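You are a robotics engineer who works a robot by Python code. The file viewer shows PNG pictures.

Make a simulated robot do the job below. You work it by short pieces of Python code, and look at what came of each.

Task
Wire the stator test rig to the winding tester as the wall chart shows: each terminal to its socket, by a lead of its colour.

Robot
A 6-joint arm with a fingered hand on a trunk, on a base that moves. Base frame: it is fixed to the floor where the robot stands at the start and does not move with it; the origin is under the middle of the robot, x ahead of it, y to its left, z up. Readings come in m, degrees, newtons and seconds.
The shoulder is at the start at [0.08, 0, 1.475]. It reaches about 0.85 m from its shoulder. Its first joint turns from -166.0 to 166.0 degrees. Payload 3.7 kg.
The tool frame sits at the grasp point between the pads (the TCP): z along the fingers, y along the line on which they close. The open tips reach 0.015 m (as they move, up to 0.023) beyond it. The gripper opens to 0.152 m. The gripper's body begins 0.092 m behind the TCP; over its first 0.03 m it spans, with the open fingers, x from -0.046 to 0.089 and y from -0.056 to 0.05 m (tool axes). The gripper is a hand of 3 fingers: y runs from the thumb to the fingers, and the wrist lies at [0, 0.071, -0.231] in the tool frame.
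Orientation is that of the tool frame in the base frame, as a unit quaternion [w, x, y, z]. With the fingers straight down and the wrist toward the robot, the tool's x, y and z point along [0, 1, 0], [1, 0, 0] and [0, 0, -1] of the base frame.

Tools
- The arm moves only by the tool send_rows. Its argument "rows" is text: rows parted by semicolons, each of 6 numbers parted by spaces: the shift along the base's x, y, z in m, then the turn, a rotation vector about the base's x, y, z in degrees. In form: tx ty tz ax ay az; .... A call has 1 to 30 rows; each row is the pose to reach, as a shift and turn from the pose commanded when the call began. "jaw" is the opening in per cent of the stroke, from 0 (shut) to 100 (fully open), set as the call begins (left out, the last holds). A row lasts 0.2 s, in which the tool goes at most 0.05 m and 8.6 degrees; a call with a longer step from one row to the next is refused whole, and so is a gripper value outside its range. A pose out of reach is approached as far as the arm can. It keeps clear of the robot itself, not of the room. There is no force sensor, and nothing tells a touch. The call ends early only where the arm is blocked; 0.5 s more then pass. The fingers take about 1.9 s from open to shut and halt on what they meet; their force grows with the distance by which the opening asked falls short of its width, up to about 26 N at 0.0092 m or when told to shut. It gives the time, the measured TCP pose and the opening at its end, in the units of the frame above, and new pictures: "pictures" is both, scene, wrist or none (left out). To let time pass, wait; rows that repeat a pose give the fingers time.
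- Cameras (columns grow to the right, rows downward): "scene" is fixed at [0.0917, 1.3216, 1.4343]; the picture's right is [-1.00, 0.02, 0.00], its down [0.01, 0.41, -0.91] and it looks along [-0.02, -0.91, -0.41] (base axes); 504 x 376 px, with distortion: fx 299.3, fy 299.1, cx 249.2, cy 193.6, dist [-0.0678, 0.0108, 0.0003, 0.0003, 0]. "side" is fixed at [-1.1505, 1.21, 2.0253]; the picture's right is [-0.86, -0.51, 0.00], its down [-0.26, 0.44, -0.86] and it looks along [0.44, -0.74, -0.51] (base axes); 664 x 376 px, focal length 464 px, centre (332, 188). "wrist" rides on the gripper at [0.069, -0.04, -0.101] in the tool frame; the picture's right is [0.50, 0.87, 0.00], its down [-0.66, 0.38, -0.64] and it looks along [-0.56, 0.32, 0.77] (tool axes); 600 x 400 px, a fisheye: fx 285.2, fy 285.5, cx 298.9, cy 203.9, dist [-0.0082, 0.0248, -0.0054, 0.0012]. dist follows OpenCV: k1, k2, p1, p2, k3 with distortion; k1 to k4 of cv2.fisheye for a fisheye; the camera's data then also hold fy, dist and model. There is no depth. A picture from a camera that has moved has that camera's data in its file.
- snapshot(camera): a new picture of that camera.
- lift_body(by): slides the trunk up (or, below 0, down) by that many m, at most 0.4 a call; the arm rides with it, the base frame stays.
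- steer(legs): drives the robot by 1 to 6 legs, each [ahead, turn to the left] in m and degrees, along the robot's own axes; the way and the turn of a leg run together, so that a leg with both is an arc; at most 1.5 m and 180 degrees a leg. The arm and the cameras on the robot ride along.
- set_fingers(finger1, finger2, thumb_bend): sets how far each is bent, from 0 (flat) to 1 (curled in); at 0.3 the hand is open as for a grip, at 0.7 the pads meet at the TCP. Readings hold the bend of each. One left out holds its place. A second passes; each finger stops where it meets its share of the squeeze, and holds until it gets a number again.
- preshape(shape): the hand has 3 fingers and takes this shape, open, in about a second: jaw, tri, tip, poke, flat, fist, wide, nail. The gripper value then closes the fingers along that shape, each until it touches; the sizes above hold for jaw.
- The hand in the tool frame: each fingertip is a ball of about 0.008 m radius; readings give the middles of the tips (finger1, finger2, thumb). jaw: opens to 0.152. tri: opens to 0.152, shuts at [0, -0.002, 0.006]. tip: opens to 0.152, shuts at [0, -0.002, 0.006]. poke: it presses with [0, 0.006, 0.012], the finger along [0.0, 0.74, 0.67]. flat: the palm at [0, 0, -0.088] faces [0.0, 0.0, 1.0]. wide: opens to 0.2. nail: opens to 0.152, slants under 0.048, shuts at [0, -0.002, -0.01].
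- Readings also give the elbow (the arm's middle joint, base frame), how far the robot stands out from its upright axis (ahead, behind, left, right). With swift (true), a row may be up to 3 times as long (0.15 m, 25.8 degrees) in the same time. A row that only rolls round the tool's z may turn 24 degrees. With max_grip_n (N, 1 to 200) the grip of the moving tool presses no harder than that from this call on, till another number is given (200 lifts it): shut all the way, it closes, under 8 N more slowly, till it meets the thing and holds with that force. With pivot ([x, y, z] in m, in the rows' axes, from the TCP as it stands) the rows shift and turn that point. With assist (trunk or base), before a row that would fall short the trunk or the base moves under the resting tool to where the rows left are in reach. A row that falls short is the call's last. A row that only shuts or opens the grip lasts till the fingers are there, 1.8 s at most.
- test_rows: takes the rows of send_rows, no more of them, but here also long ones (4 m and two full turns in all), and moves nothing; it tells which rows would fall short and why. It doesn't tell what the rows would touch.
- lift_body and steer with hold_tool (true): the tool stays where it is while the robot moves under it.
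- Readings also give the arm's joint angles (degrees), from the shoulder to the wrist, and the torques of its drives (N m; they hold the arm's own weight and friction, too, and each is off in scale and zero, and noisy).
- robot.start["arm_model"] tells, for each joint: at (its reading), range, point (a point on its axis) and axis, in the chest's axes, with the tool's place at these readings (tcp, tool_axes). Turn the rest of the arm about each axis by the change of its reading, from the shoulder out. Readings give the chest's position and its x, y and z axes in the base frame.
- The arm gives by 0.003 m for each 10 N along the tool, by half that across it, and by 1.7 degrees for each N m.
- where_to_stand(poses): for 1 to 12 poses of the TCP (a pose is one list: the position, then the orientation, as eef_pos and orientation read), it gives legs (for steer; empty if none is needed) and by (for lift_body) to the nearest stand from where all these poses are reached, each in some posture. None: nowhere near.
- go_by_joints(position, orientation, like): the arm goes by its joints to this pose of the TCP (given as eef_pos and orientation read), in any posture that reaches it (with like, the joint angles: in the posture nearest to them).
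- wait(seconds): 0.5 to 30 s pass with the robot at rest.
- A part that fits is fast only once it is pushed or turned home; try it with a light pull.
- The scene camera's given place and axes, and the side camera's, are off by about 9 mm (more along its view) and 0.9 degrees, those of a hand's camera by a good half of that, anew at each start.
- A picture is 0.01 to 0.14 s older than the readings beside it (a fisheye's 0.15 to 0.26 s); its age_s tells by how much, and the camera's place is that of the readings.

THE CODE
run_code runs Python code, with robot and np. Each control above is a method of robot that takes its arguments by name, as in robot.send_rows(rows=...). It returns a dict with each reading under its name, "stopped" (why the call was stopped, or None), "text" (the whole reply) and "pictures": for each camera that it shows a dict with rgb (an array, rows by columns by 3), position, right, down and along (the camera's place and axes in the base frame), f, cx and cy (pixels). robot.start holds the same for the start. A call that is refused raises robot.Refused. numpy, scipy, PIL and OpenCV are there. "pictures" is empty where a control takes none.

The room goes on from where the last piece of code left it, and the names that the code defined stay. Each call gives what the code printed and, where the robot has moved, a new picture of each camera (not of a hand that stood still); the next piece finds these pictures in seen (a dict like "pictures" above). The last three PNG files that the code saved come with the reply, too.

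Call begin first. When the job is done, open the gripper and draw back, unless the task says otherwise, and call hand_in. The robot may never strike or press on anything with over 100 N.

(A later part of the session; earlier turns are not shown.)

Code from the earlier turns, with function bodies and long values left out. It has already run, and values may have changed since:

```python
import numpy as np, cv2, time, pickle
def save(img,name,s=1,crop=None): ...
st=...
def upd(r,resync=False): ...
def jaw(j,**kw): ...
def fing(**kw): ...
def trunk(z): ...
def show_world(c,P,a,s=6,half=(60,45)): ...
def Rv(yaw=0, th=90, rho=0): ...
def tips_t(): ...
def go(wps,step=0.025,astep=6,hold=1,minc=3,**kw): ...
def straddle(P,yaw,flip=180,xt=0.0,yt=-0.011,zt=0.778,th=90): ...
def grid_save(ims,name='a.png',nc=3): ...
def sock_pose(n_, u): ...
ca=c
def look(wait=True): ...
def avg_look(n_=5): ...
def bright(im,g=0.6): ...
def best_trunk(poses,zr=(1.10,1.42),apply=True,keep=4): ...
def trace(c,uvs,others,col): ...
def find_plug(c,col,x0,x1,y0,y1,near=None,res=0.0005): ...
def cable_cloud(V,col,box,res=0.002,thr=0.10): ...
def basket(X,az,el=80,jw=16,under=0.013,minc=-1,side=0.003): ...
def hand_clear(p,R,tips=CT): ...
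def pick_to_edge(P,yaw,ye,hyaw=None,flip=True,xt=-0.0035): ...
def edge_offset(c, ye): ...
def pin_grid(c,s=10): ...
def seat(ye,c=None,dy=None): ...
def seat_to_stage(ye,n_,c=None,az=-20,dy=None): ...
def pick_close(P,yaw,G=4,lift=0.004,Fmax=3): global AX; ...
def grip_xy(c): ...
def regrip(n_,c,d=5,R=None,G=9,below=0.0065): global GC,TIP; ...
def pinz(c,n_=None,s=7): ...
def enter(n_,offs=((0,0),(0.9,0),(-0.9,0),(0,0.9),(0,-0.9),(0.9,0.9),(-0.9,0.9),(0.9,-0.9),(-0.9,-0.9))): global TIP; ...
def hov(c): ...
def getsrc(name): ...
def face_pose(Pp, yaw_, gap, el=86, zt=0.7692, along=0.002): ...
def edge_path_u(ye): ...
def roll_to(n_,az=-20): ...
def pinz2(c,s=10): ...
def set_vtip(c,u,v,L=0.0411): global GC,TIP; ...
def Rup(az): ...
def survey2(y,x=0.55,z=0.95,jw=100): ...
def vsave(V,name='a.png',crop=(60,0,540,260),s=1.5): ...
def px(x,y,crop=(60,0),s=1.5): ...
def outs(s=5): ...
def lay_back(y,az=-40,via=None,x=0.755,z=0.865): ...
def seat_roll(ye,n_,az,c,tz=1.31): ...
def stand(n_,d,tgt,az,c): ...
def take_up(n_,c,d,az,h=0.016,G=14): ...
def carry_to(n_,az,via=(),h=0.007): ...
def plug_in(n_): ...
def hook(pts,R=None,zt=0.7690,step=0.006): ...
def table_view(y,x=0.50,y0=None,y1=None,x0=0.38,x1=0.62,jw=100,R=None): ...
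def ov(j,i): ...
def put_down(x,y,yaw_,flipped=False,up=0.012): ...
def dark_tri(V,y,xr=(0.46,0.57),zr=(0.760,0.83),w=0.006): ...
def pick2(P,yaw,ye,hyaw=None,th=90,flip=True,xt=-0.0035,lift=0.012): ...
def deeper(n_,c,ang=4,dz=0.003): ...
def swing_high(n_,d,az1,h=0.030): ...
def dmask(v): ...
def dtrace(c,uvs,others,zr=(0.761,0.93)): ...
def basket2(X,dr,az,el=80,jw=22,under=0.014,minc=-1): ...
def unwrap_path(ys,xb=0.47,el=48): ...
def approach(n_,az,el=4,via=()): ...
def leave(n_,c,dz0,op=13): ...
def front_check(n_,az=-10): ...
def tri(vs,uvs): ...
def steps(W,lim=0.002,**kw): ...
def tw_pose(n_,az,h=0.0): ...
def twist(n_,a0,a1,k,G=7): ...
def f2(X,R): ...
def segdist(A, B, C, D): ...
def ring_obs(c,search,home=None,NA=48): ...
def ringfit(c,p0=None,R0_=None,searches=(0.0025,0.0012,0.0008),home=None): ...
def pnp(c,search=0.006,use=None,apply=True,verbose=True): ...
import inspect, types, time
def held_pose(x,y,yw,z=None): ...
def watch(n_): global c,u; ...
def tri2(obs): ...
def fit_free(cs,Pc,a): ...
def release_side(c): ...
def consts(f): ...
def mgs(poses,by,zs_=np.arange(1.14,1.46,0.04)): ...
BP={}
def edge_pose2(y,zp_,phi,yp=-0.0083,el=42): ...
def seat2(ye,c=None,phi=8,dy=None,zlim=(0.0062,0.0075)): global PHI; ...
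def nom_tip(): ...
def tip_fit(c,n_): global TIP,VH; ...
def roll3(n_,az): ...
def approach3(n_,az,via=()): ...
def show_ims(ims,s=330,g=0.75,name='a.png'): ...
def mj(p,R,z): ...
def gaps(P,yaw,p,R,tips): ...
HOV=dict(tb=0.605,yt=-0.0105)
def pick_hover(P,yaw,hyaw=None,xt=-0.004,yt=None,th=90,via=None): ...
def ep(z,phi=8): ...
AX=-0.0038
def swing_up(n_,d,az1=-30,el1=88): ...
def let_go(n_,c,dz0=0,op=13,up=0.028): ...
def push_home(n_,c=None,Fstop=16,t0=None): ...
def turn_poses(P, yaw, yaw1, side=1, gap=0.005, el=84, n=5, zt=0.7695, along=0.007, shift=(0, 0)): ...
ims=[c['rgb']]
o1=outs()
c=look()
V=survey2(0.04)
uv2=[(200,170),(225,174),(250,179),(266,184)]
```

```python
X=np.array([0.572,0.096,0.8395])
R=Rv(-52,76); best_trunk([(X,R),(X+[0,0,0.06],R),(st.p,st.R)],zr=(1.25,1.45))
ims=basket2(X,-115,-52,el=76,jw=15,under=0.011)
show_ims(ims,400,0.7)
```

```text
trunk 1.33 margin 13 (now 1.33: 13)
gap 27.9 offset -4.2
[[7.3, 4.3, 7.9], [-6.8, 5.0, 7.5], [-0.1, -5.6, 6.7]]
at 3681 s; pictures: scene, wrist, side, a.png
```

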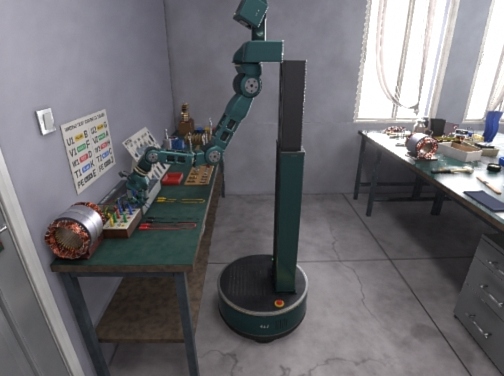

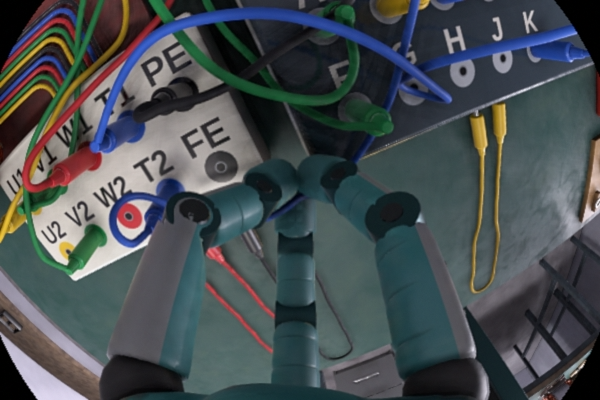

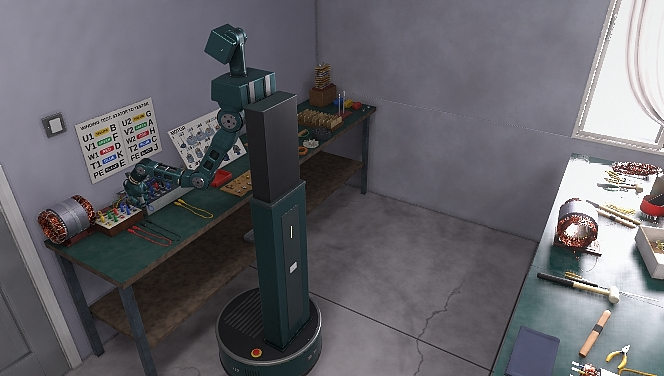

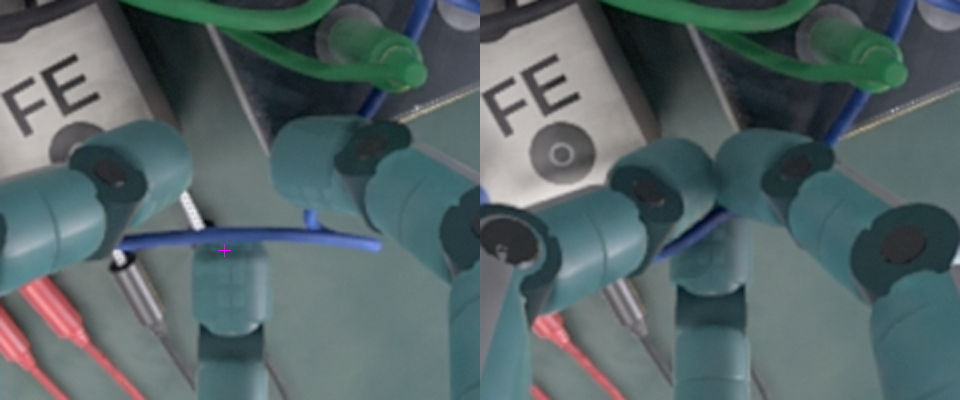

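```python
ims=[]
for p,R in [([0.575,0.09,0.885],Rv(-42,62)),([0.595,0.08,0.93],Rv(-35,52)),([0.64,0.075,0.96],Rv(-32,50)),([0.69,0.07,0.955],Rv(-32,52))]:
    go([(p,R)],step=0.012); c=look(); ims.append(c['rgb']); print(p,((np.array(st.r['eef_pos'])-st.p)*1000).round(1),tips_t())
save(np.vstack([np.hstack(ims[:2]),np.hstack(ims[2:])]),'a.png'); save(outs(),'b.png')
```

```text
[0.575, 0.09, 0.885] [-1.   0.5  2.9] [[7.3, 4.3, 7.9], [-6.4, 4.1, 8.0], [0.2, -4.8, 6.1]]
[0.595, 0.08, 0.93] [ 0.4 -0.7  2.2] [[7.3, 4.3, 7.9], [-6.4, 4.1, 8.0], [0.2, -4.8, 6.1]]
[0.64, 0.075, 0.96] [-1.   0.3 -0.5] [[7.3, 4.3, 7.9], [-6.4, 4.1, 8.0], [0.2, -4.8, 6.1]]
[0.69, 0.07, 0.955] [ 0.3 -0.7  2.4] [[6.7, 2.1, 6.7], [-5.7, 2.8, 8.4], [0.1, -4.7, 5.5]]
at 3689 s; pictures: scene, wrist, side, a.png, b.png
```

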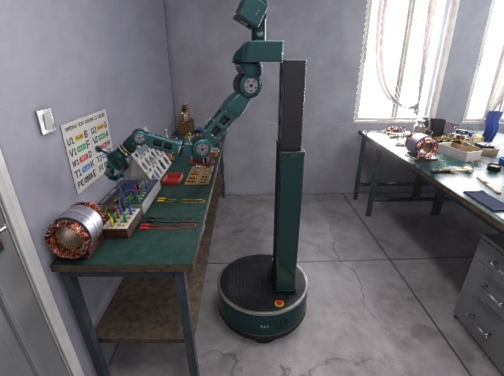

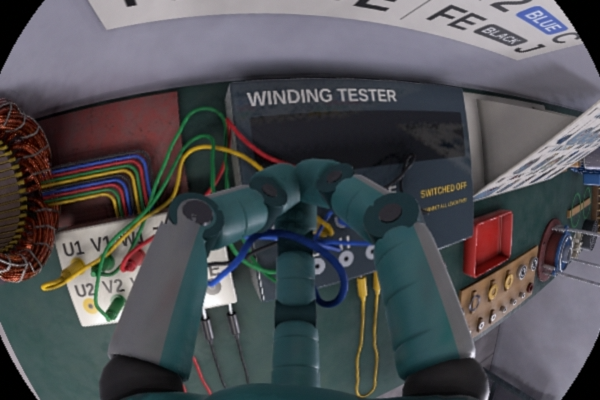

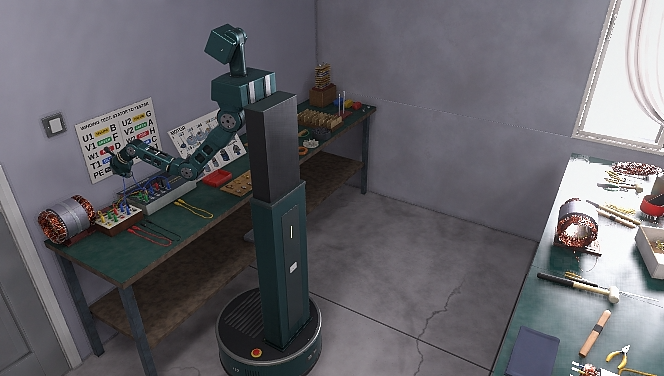

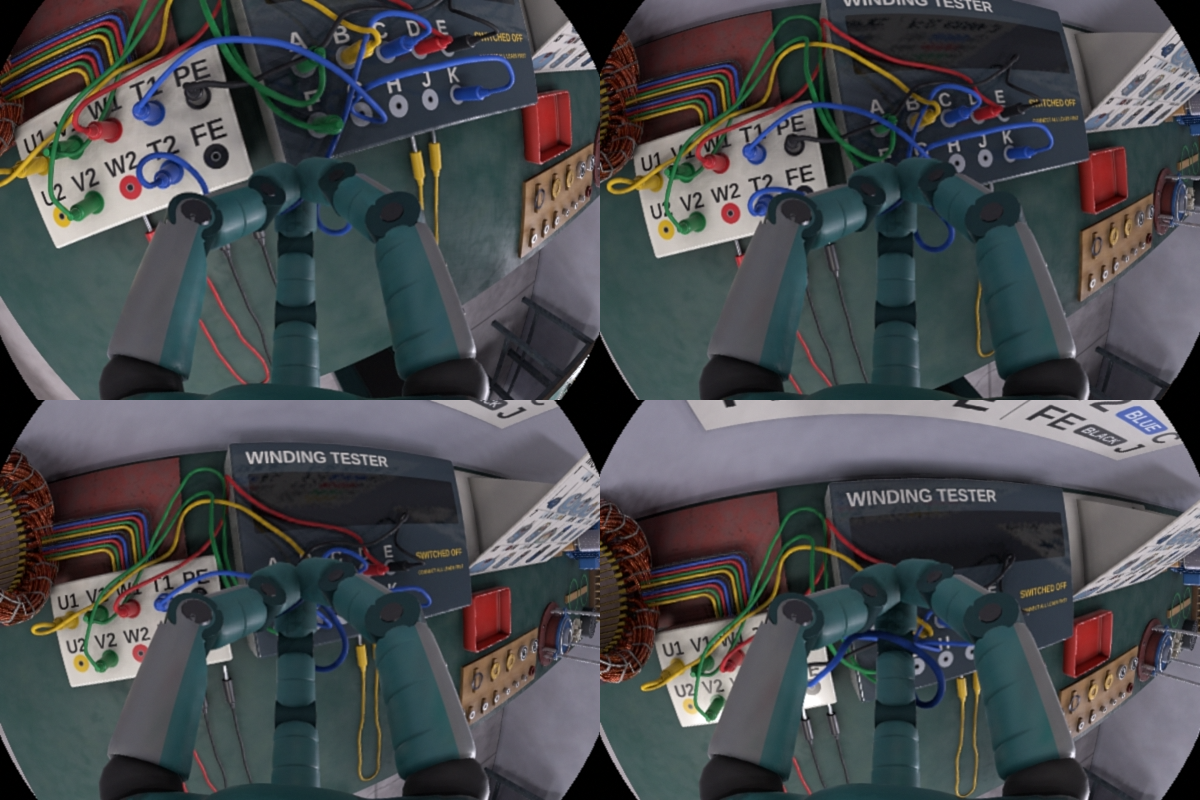

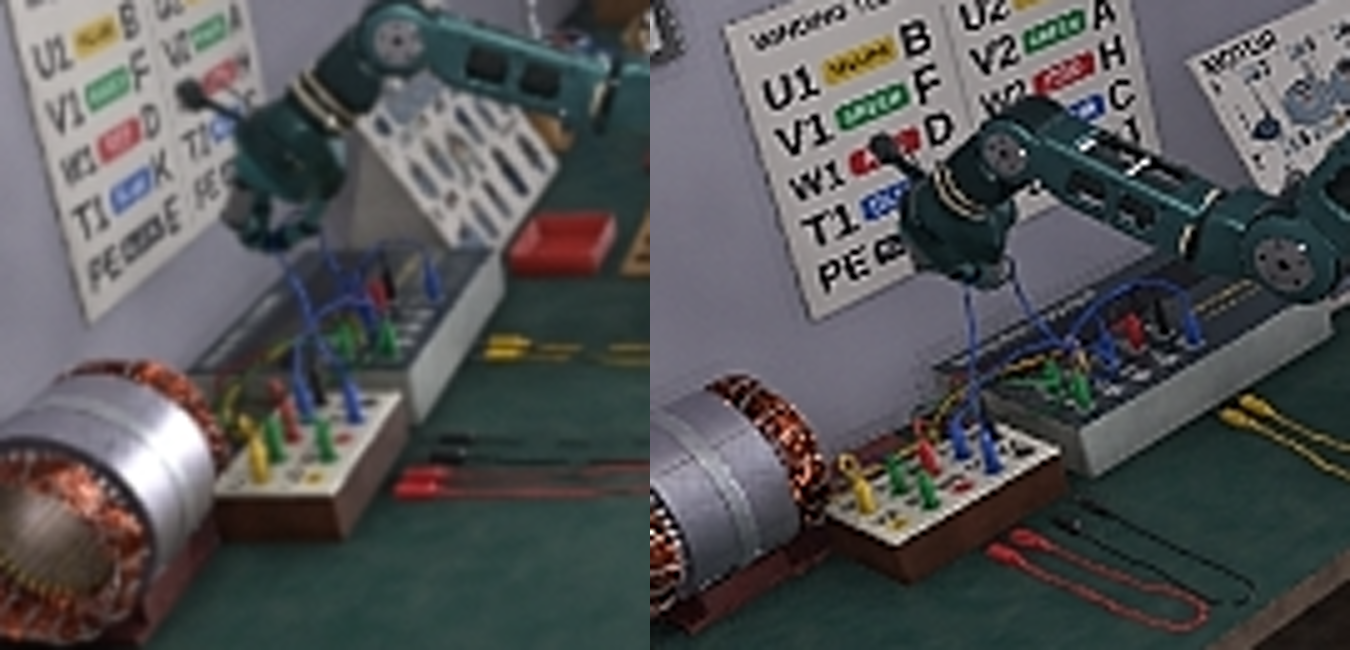

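```python
trunk(1.25); ims=[]
for p,R in [([0.73,0.075,0.92],Rv(-32,55)),([0.748,0.082,0.885],Rv(-32,58)),([0.748,0.085,0.858],Rv(-32,60))]:
    go([(p,R)],step=0.012); print(p,((np.array(st.r['eef_pos'])-st.p)*1000).round(1))
c=look(); ims.append(c['rgb']); o1=outs()
T45=np.array([[0.04,0.024,0.006],[-0.04,0.024,0.006],[0,-0.046,0.006]]); print(hand_clear(st.p,st.R,T45))
jaw(42); c=look(); ims.append(c['rgb'])
save(np.hstack(ims),'a.png'); save(np.vstack([o1,outs()]),'b.png')
```

```text
[0.73, 0.075, 0.92] [-0.2 -0.2 -0.4]
[0.748, 0.082, 0.885] [ 0.  -0.8  0.5]
[0.748, 0.085, 0.858] [ 0.2 -1.7  0.2]
(15.3, 'cam', 'wall')
at 3699 s; pictures: scene, wrist, side, a.png, b.png
```

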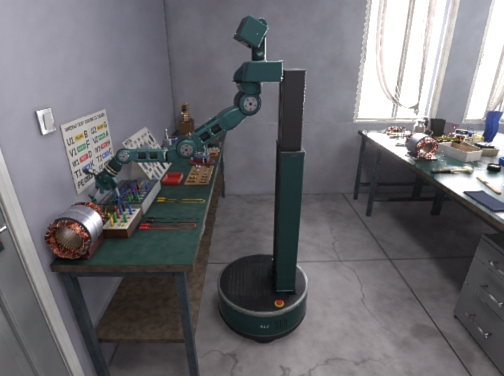

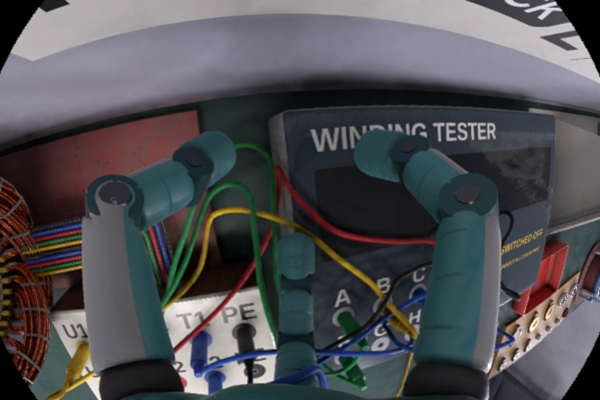

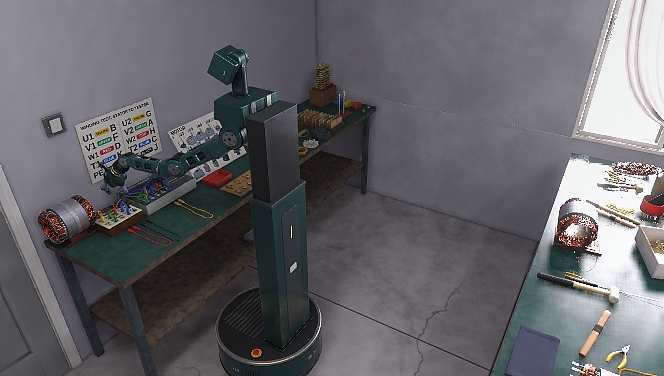

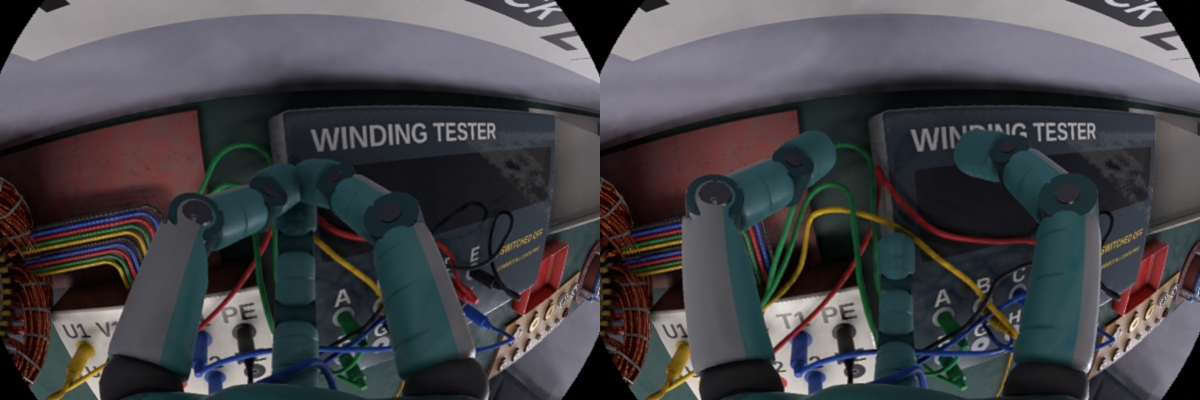

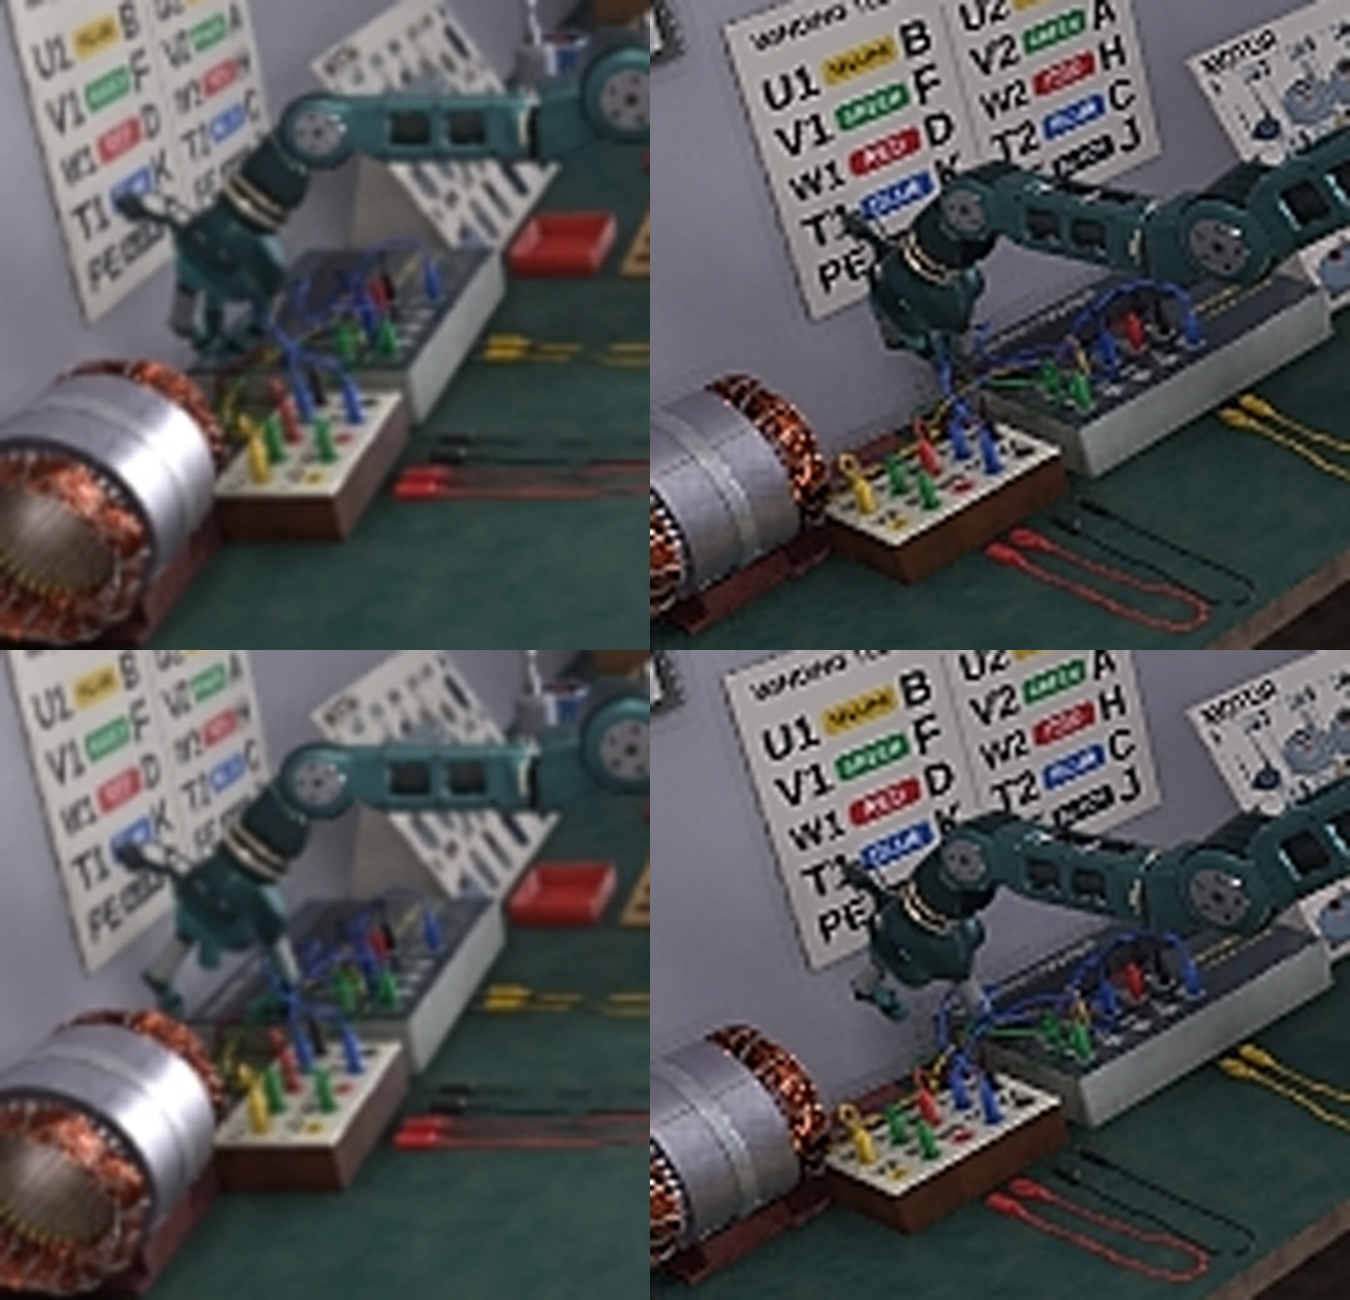

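```python
ims=[]
go([([0.748,0.085,0.895],Rv(-32,62))],step=0.008); c=look(); ims.append(c['rgb'])
go([([0.745,0.085,0.925],Rv(-32,64))],step=0.008); fing(finger2=0.35); c=look(); ims.append(c['rgb']); o1=outs()
fing(finger2=0.17); go([([0.745,0.085,0.96],Rv(-32,64)),([0.735,0.085,0.995],Rv(-32,64))],step=0.008); c=look(); ims.append(c['rgb'])
save(np.hstack(ims),'a.png'); save(np.vstack([o1,outs()]),'b.png')
```

```text
at 3708 s; pictures: scene, wrist, side, a.png, b.png
```

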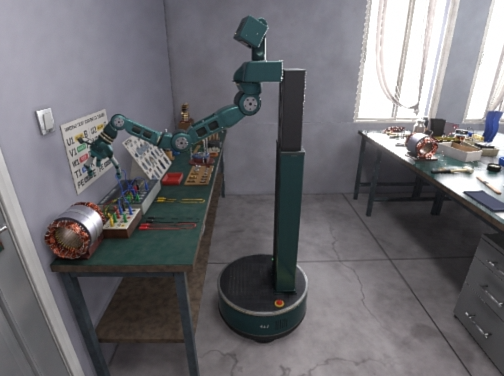

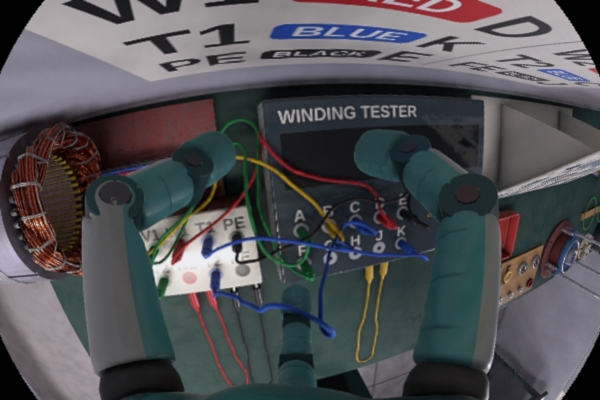

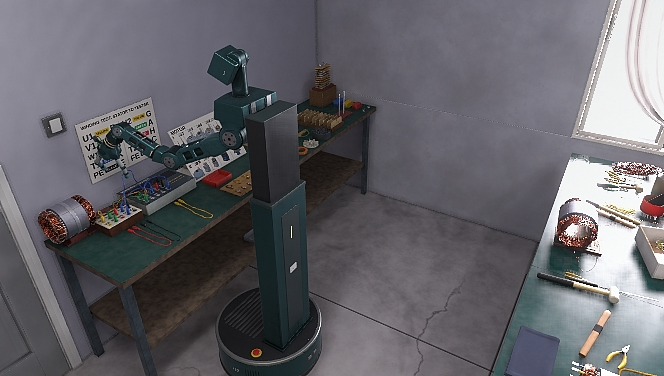

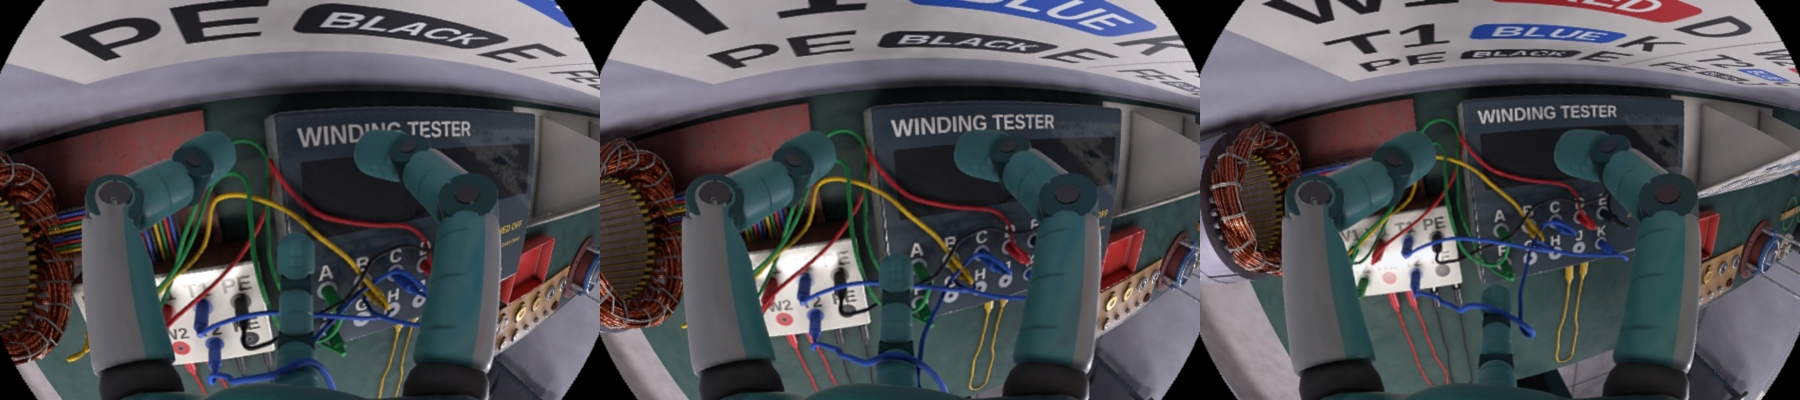

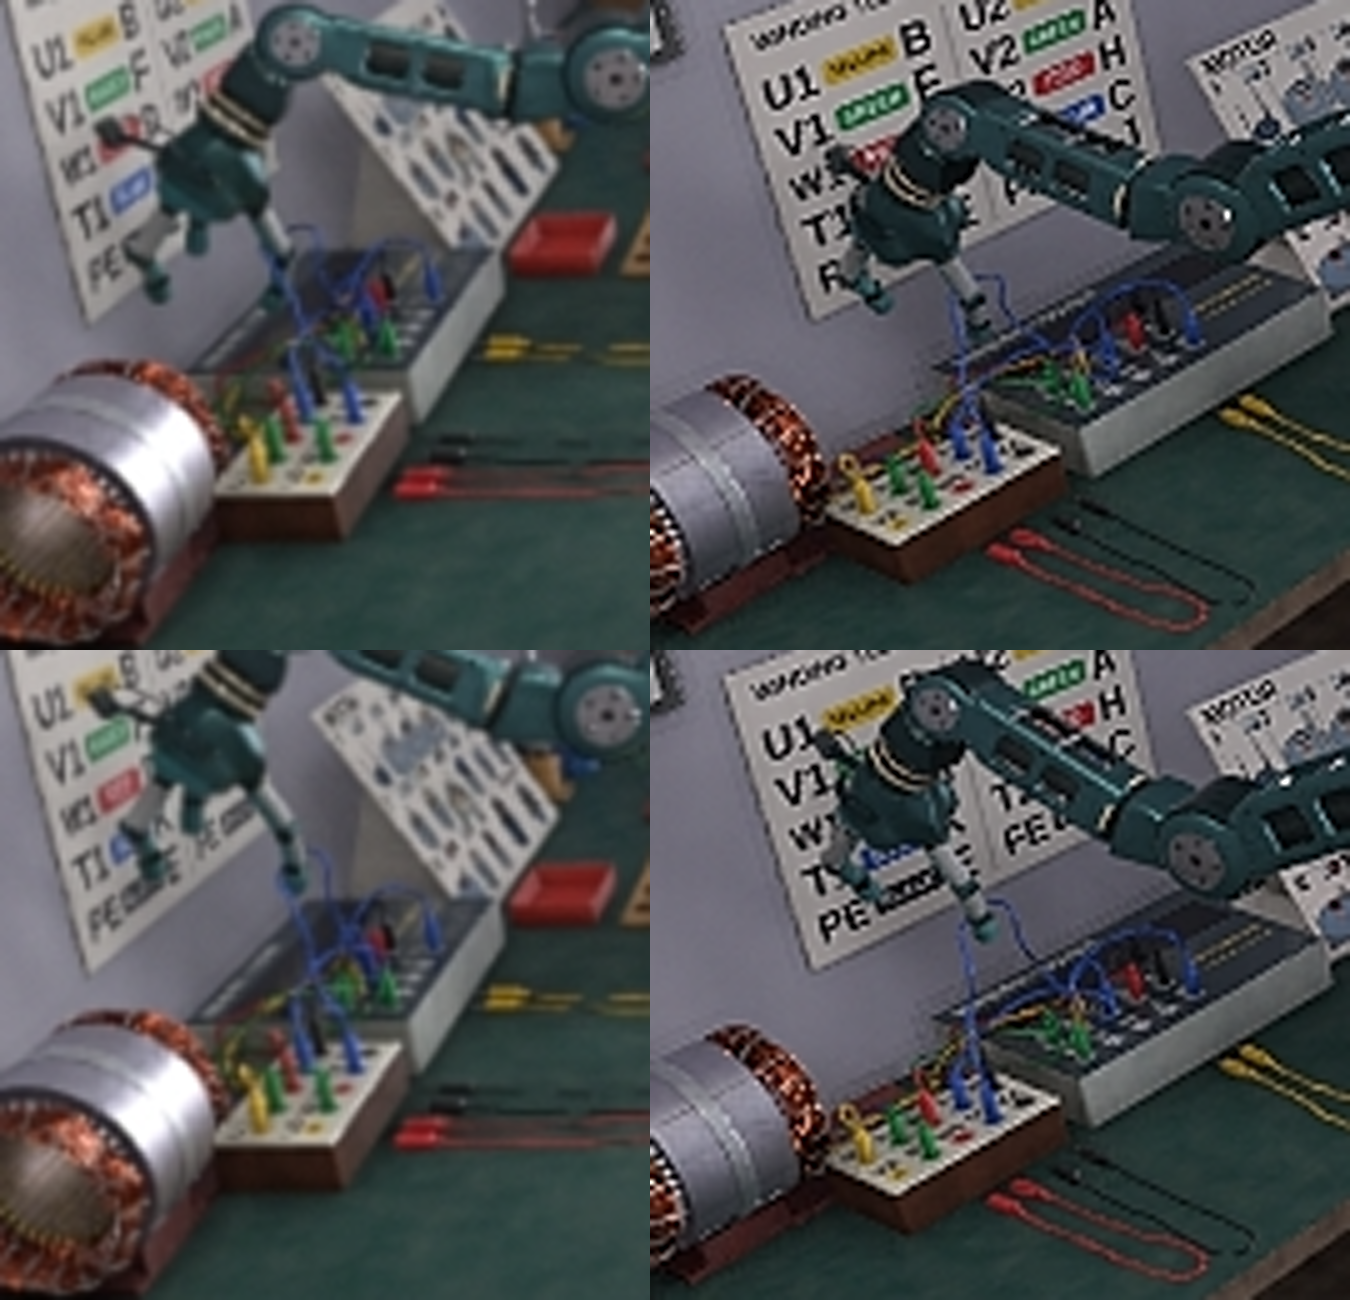

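```python
go([([0.735,0.085,1.04],Rv(-32,60))],step=0.008); c=look(); ims=[c['rgb']]; o1=outs()
jaw(80); go([([0.60,0.06,1.06],Rv(-25,48))],step=0.02); trunk(1.34); c=look(); ims.append(c['rgb'])
save(np.hstack(ims),'a.png'); save(np.vstack([o1,outs()]),'b.png')
```

```text
at 3717 s; pictures: scene, wrist, side, a.png, b.png
```

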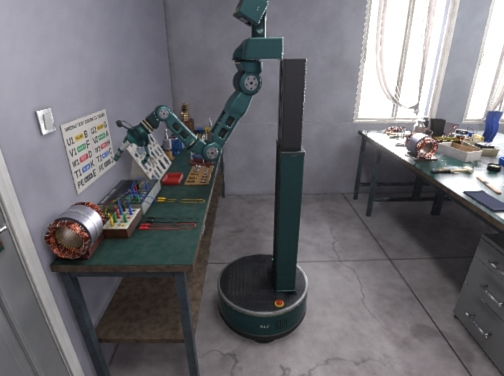

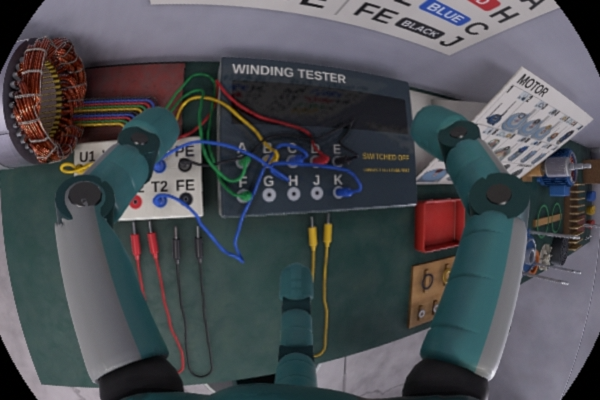

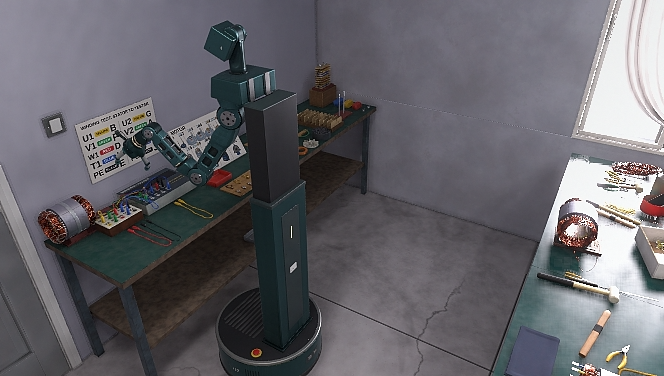

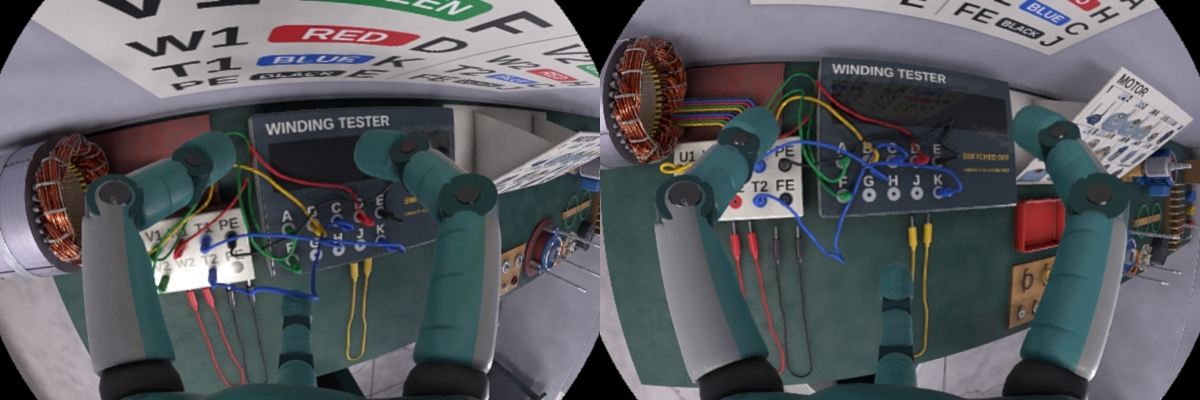

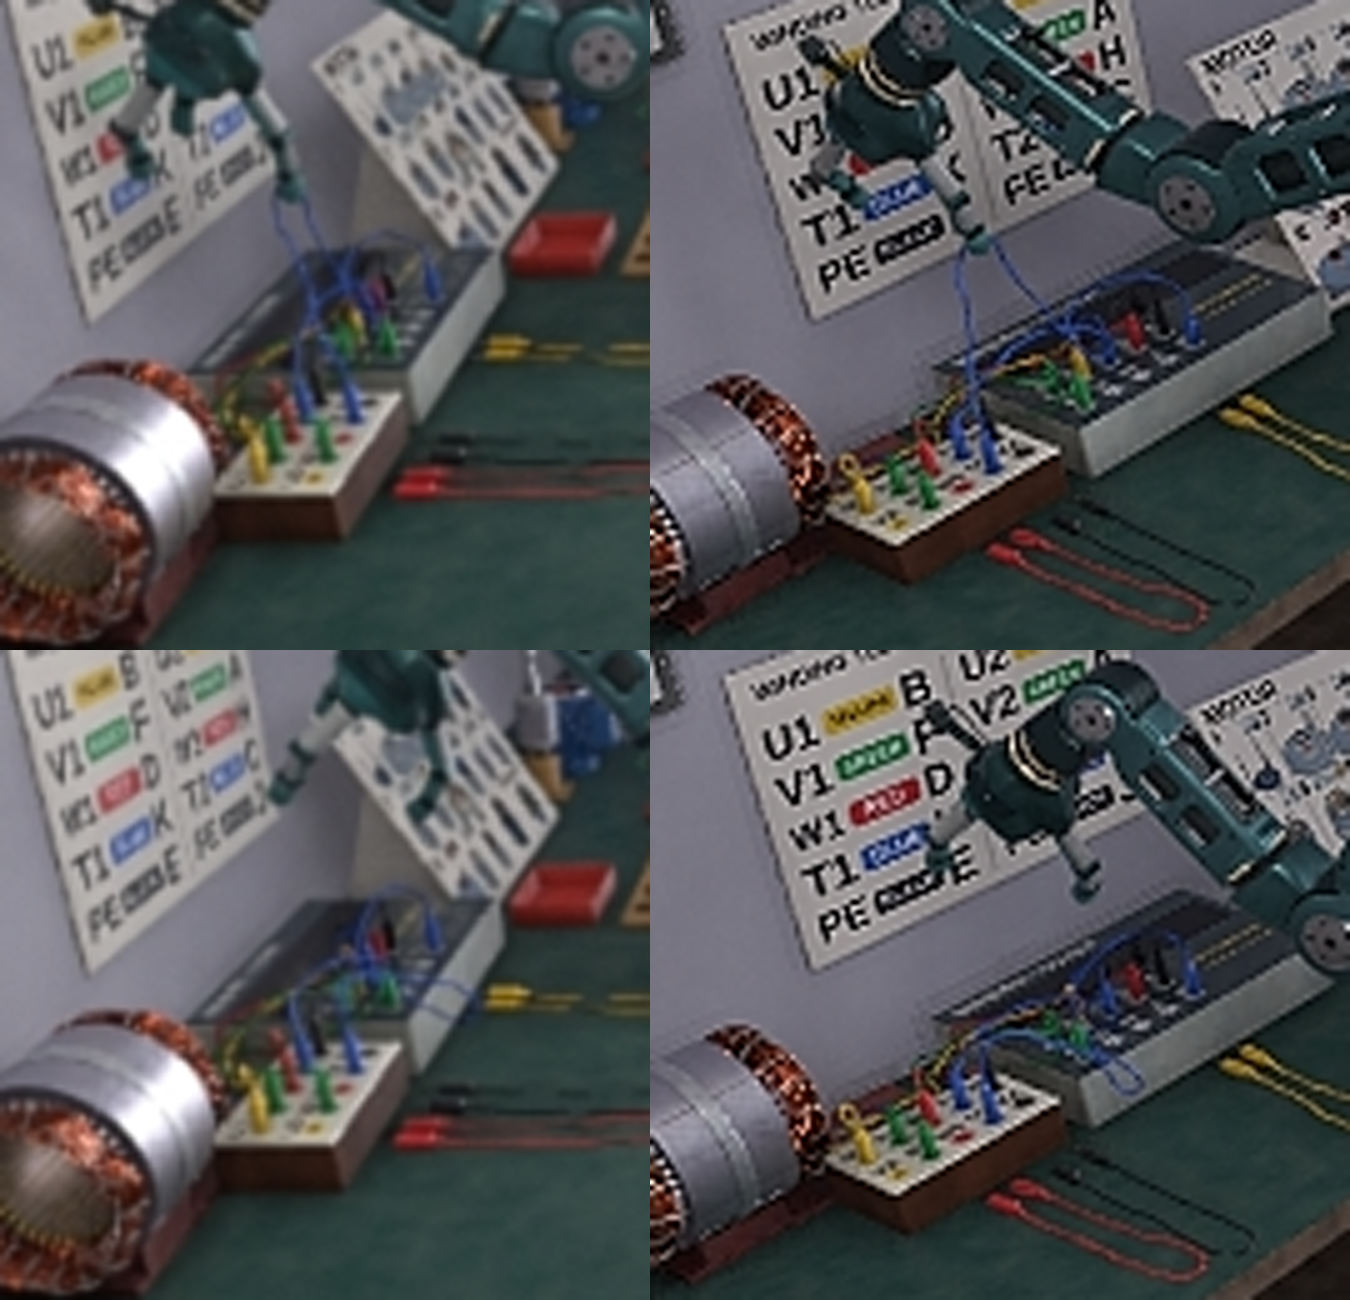

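```python
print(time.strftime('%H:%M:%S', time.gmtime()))
jaw(100); go([([0.46,0.0,0.97],Rv(-5,35))],step=0.03)
go([([0.45,0.0,0.90],Rv(-5,14))],step=0.03); ca=avg_look(3); pnp(ca)
def flush_sheet(c,ns,name='b.png',s=5,half=(30,34)):
    ims=[]
    for n_ in ns:
        im=bright(show_world(c,*sock_pose(n_,(18.6,0,0)),s=s,half=half),0.7).copy(); cv2.putText(im,n_,(4,18),0,0.6,(255,255,0),2); ims.append(cv2.resize(im,(2*half[0]*s,2*half[1]*s)))
    grid_save(ims,name,nc=5)
flush_sheet(ca,['T1','T2','PE','FE','F','A','B','C','D','K'])
c=table_view(-0.06,x=0.47)
for k,y in enumerate((-0.067,-0.094)):
    BP['y%d'%k]=find_plug(c,'yellow',0.48,0.57,y-0.03,y+0.03,near=(0.532,y,0.012))
```

```text
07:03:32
deviation 0.0458 13.0 None
t 3720.7 p [0.4567 0.0008 0.9453] z [ 0.887 -0.081 -0.454] y [-0.089 -0.996  0.004] w 0.1514 q [-4.7, -21.4, 0.0, 128.0, 43.4, -49.9, 63.3] bend [0.3, 0.3, 0.3]
Traceback (most recent call last):
  File "code451", line 3, in <module>
    go([([0.45,0.0,0.90],Rv(-5,14))],step=0.03); ca=avg_look(3); pnp(ca)
    ~~^^^^^^^^^^^^^^^^^^^^^^^^^^^^^^^^^^^^^^^^^
RuntimeError: fell short
at 3721 s; pictures: scene, wrist, side
```

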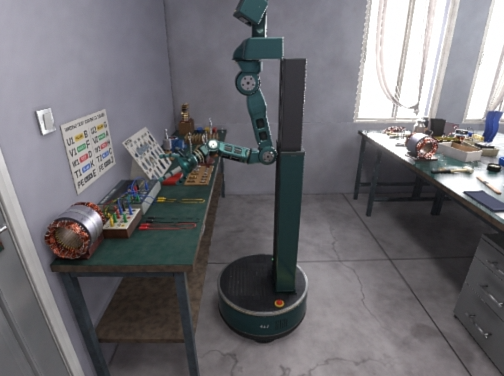

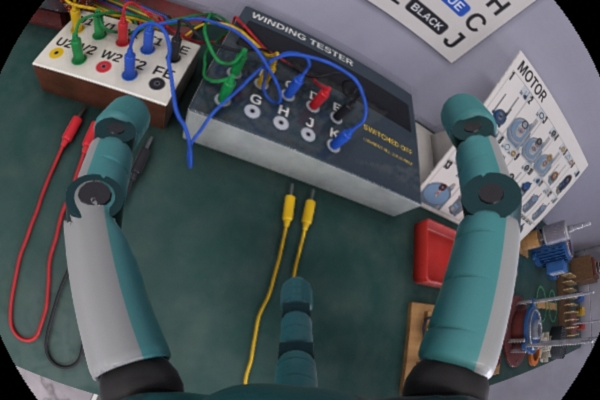

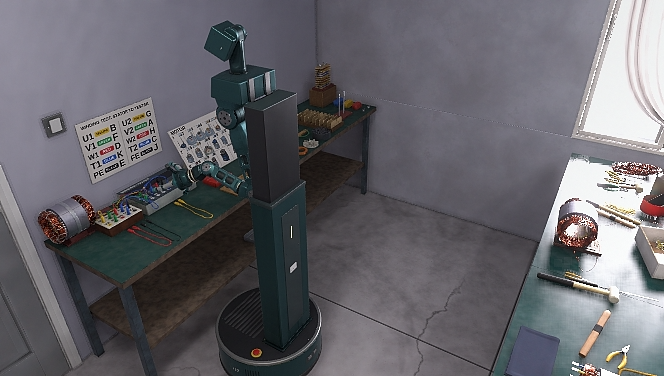

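```python
upd(robot.wait(seconds=0.5),resync=True); print(st.p)
go([([0.49,0.02,0.92],Rv(-3,24))],step=0.02); ca=avg_look(3); pnp(ca)
def flush_sheet(c,ns,name='b.png',s=5,half=(30,34)):
    ims=[]
    for n_ in ns:
        im=bright(show_world(c,*sock_pose(n_,(18.6,0,0)),s=s,half=half),0.7).copy(); im=cv2.resize(im,(2*half[0]*s,2*half[1]*s)); cv2.putText(im,n_,(4,18),0,0.6,(255,255,0),2); ims.append(im)
    grid_save(ims,name,nc=5)
flush_sheet(ca,['T1','T2','PE','V2','F','A','B','C','D','K'])
c=table_view(-0.06,x=0.48)
for k,y in enumerate((-0.067,-0.094)):
    BP['y%d'%k]=find_plug(c,'yellow',0.48,0.57,y-0.03,y+0.03,near=(0.532,y,0.012))
```

```text
[0.4559 0.0004 0.9447]
pnp holes 6 ring (595, 628) true-cmd [1.  0.3 0.4] [ 0.09 -0.23  0.14]
pnp holes 0 ring (143, 143) true-cmd [0.2 0.5 1.1] [ 0.35 -0.38  0.09]
found [ 0.53   -0.0673  0.7662] yaw 1.8 scores 0.33 4.04
found [ 0.5329 -0.0936  0.7662] yaw -4.2 scores 0.31 3.97
at 3725 s; pictures: scene, wrist, side, b.png, a.png
```

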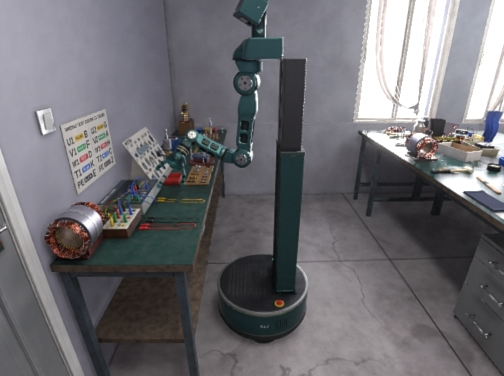

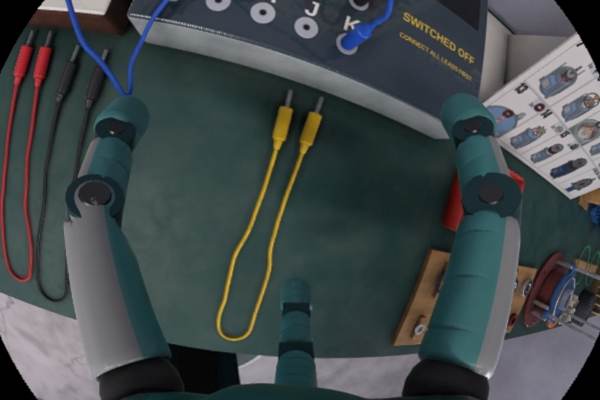

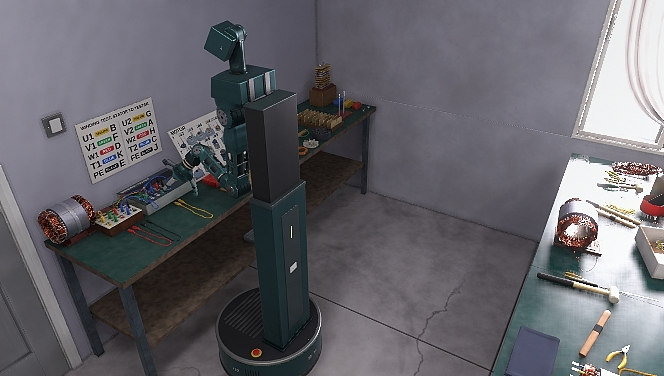

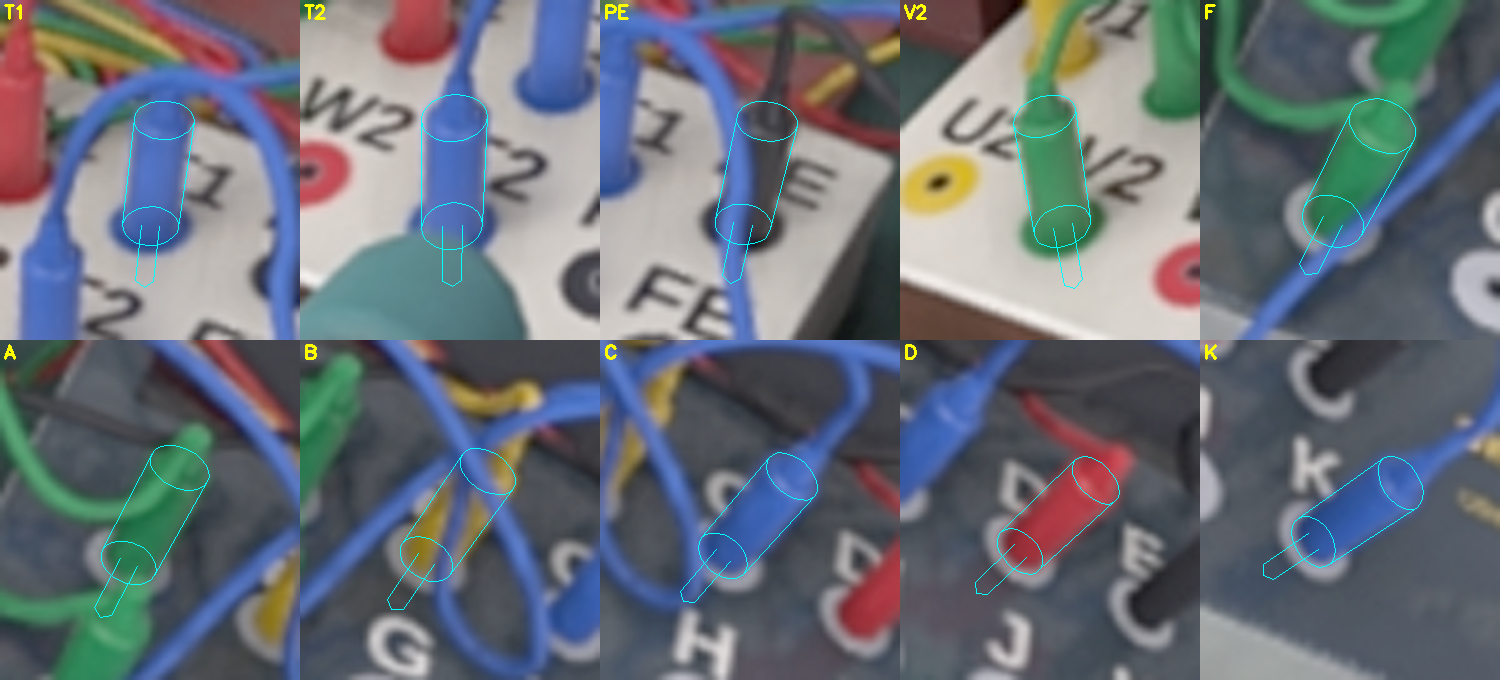

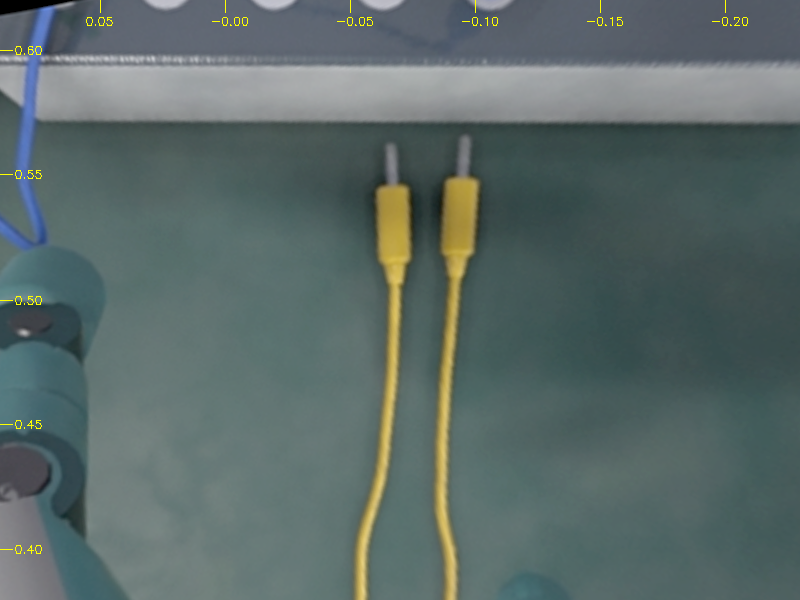

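```python
P,yaw=BP['y0']
TP=np.array([[0.0085,0.0048,0.0055],[-0.008,0.0042,0.0055],[0,-0.0245,0.0056]])
for hy,th in ((5,86),(7,86),(5,85)):
    p,R=straddle(P,hy,xt=-0.005,yt=-0.0108,zt=0.770,th=th); print(hy,th,hand_clear(p,R,TP),np.array(gaps(P,yaw,p,R,TP)),np.array(gaps(*BP['y1'],p,R,TP)))
HOV.update(tb=0.608,yt=-0.0108)
c,held=pick2(P,yaw,-0.13,hyaw=6,th=85,xt=-0.005); print(held,AX)
```

```text
5 86 (3.8, 'kn1', 'tester') [ 0.8  1.1 -0. ] [25.8 27.4 -2.2]
7 86 (5.0, 'kn1', 'tester') [0.3 1.2 0.1] [25.3 27.4 -2.3]
5 85 (4.7, 'kn1', 'tester') [ 0.8  1.1 -0. ] [25.8 27.4 -2.2]
trunk 1.38 margin 26 (now 1.34: 19)
plug [ 0.5301 -0.0674  0.7662] yaw 1.7 score 3.67
clearance at surface (5.1, 'kn1', 'tester')
down at 0.765775304168314 [0.7682 0.7697 0.7698] [-1.2 -1.6  3. ]
plug [ 0.5312 -0.0677  0.7662] yaw 1.6 score 3.84 tool [ -5.4 -10.5  10.7]
[[6.3, 3.2, 7.5], [-6.3, 3.9, 8.3], [0.7, -19.6, 6.4]]
[[6.3, 3.2, 7.5], [-6.3, 3.9, 8.3], [0.7, -19.6, 6.4]]
HELD
[[6.3, 3.2, 7.5], [-6.3, 3.9, 8.3], [0.7, -19.6, 6.4]]
gap 23.2
[[6.3, 3.2, 7.5], [-6.3, 3.9, 8.3], [0.7, -19.6, 6.4]] [-9.1 26.8]
True -0.005382392408045379
at 3762 s; pictures: scene, wrist, side, a.png
```

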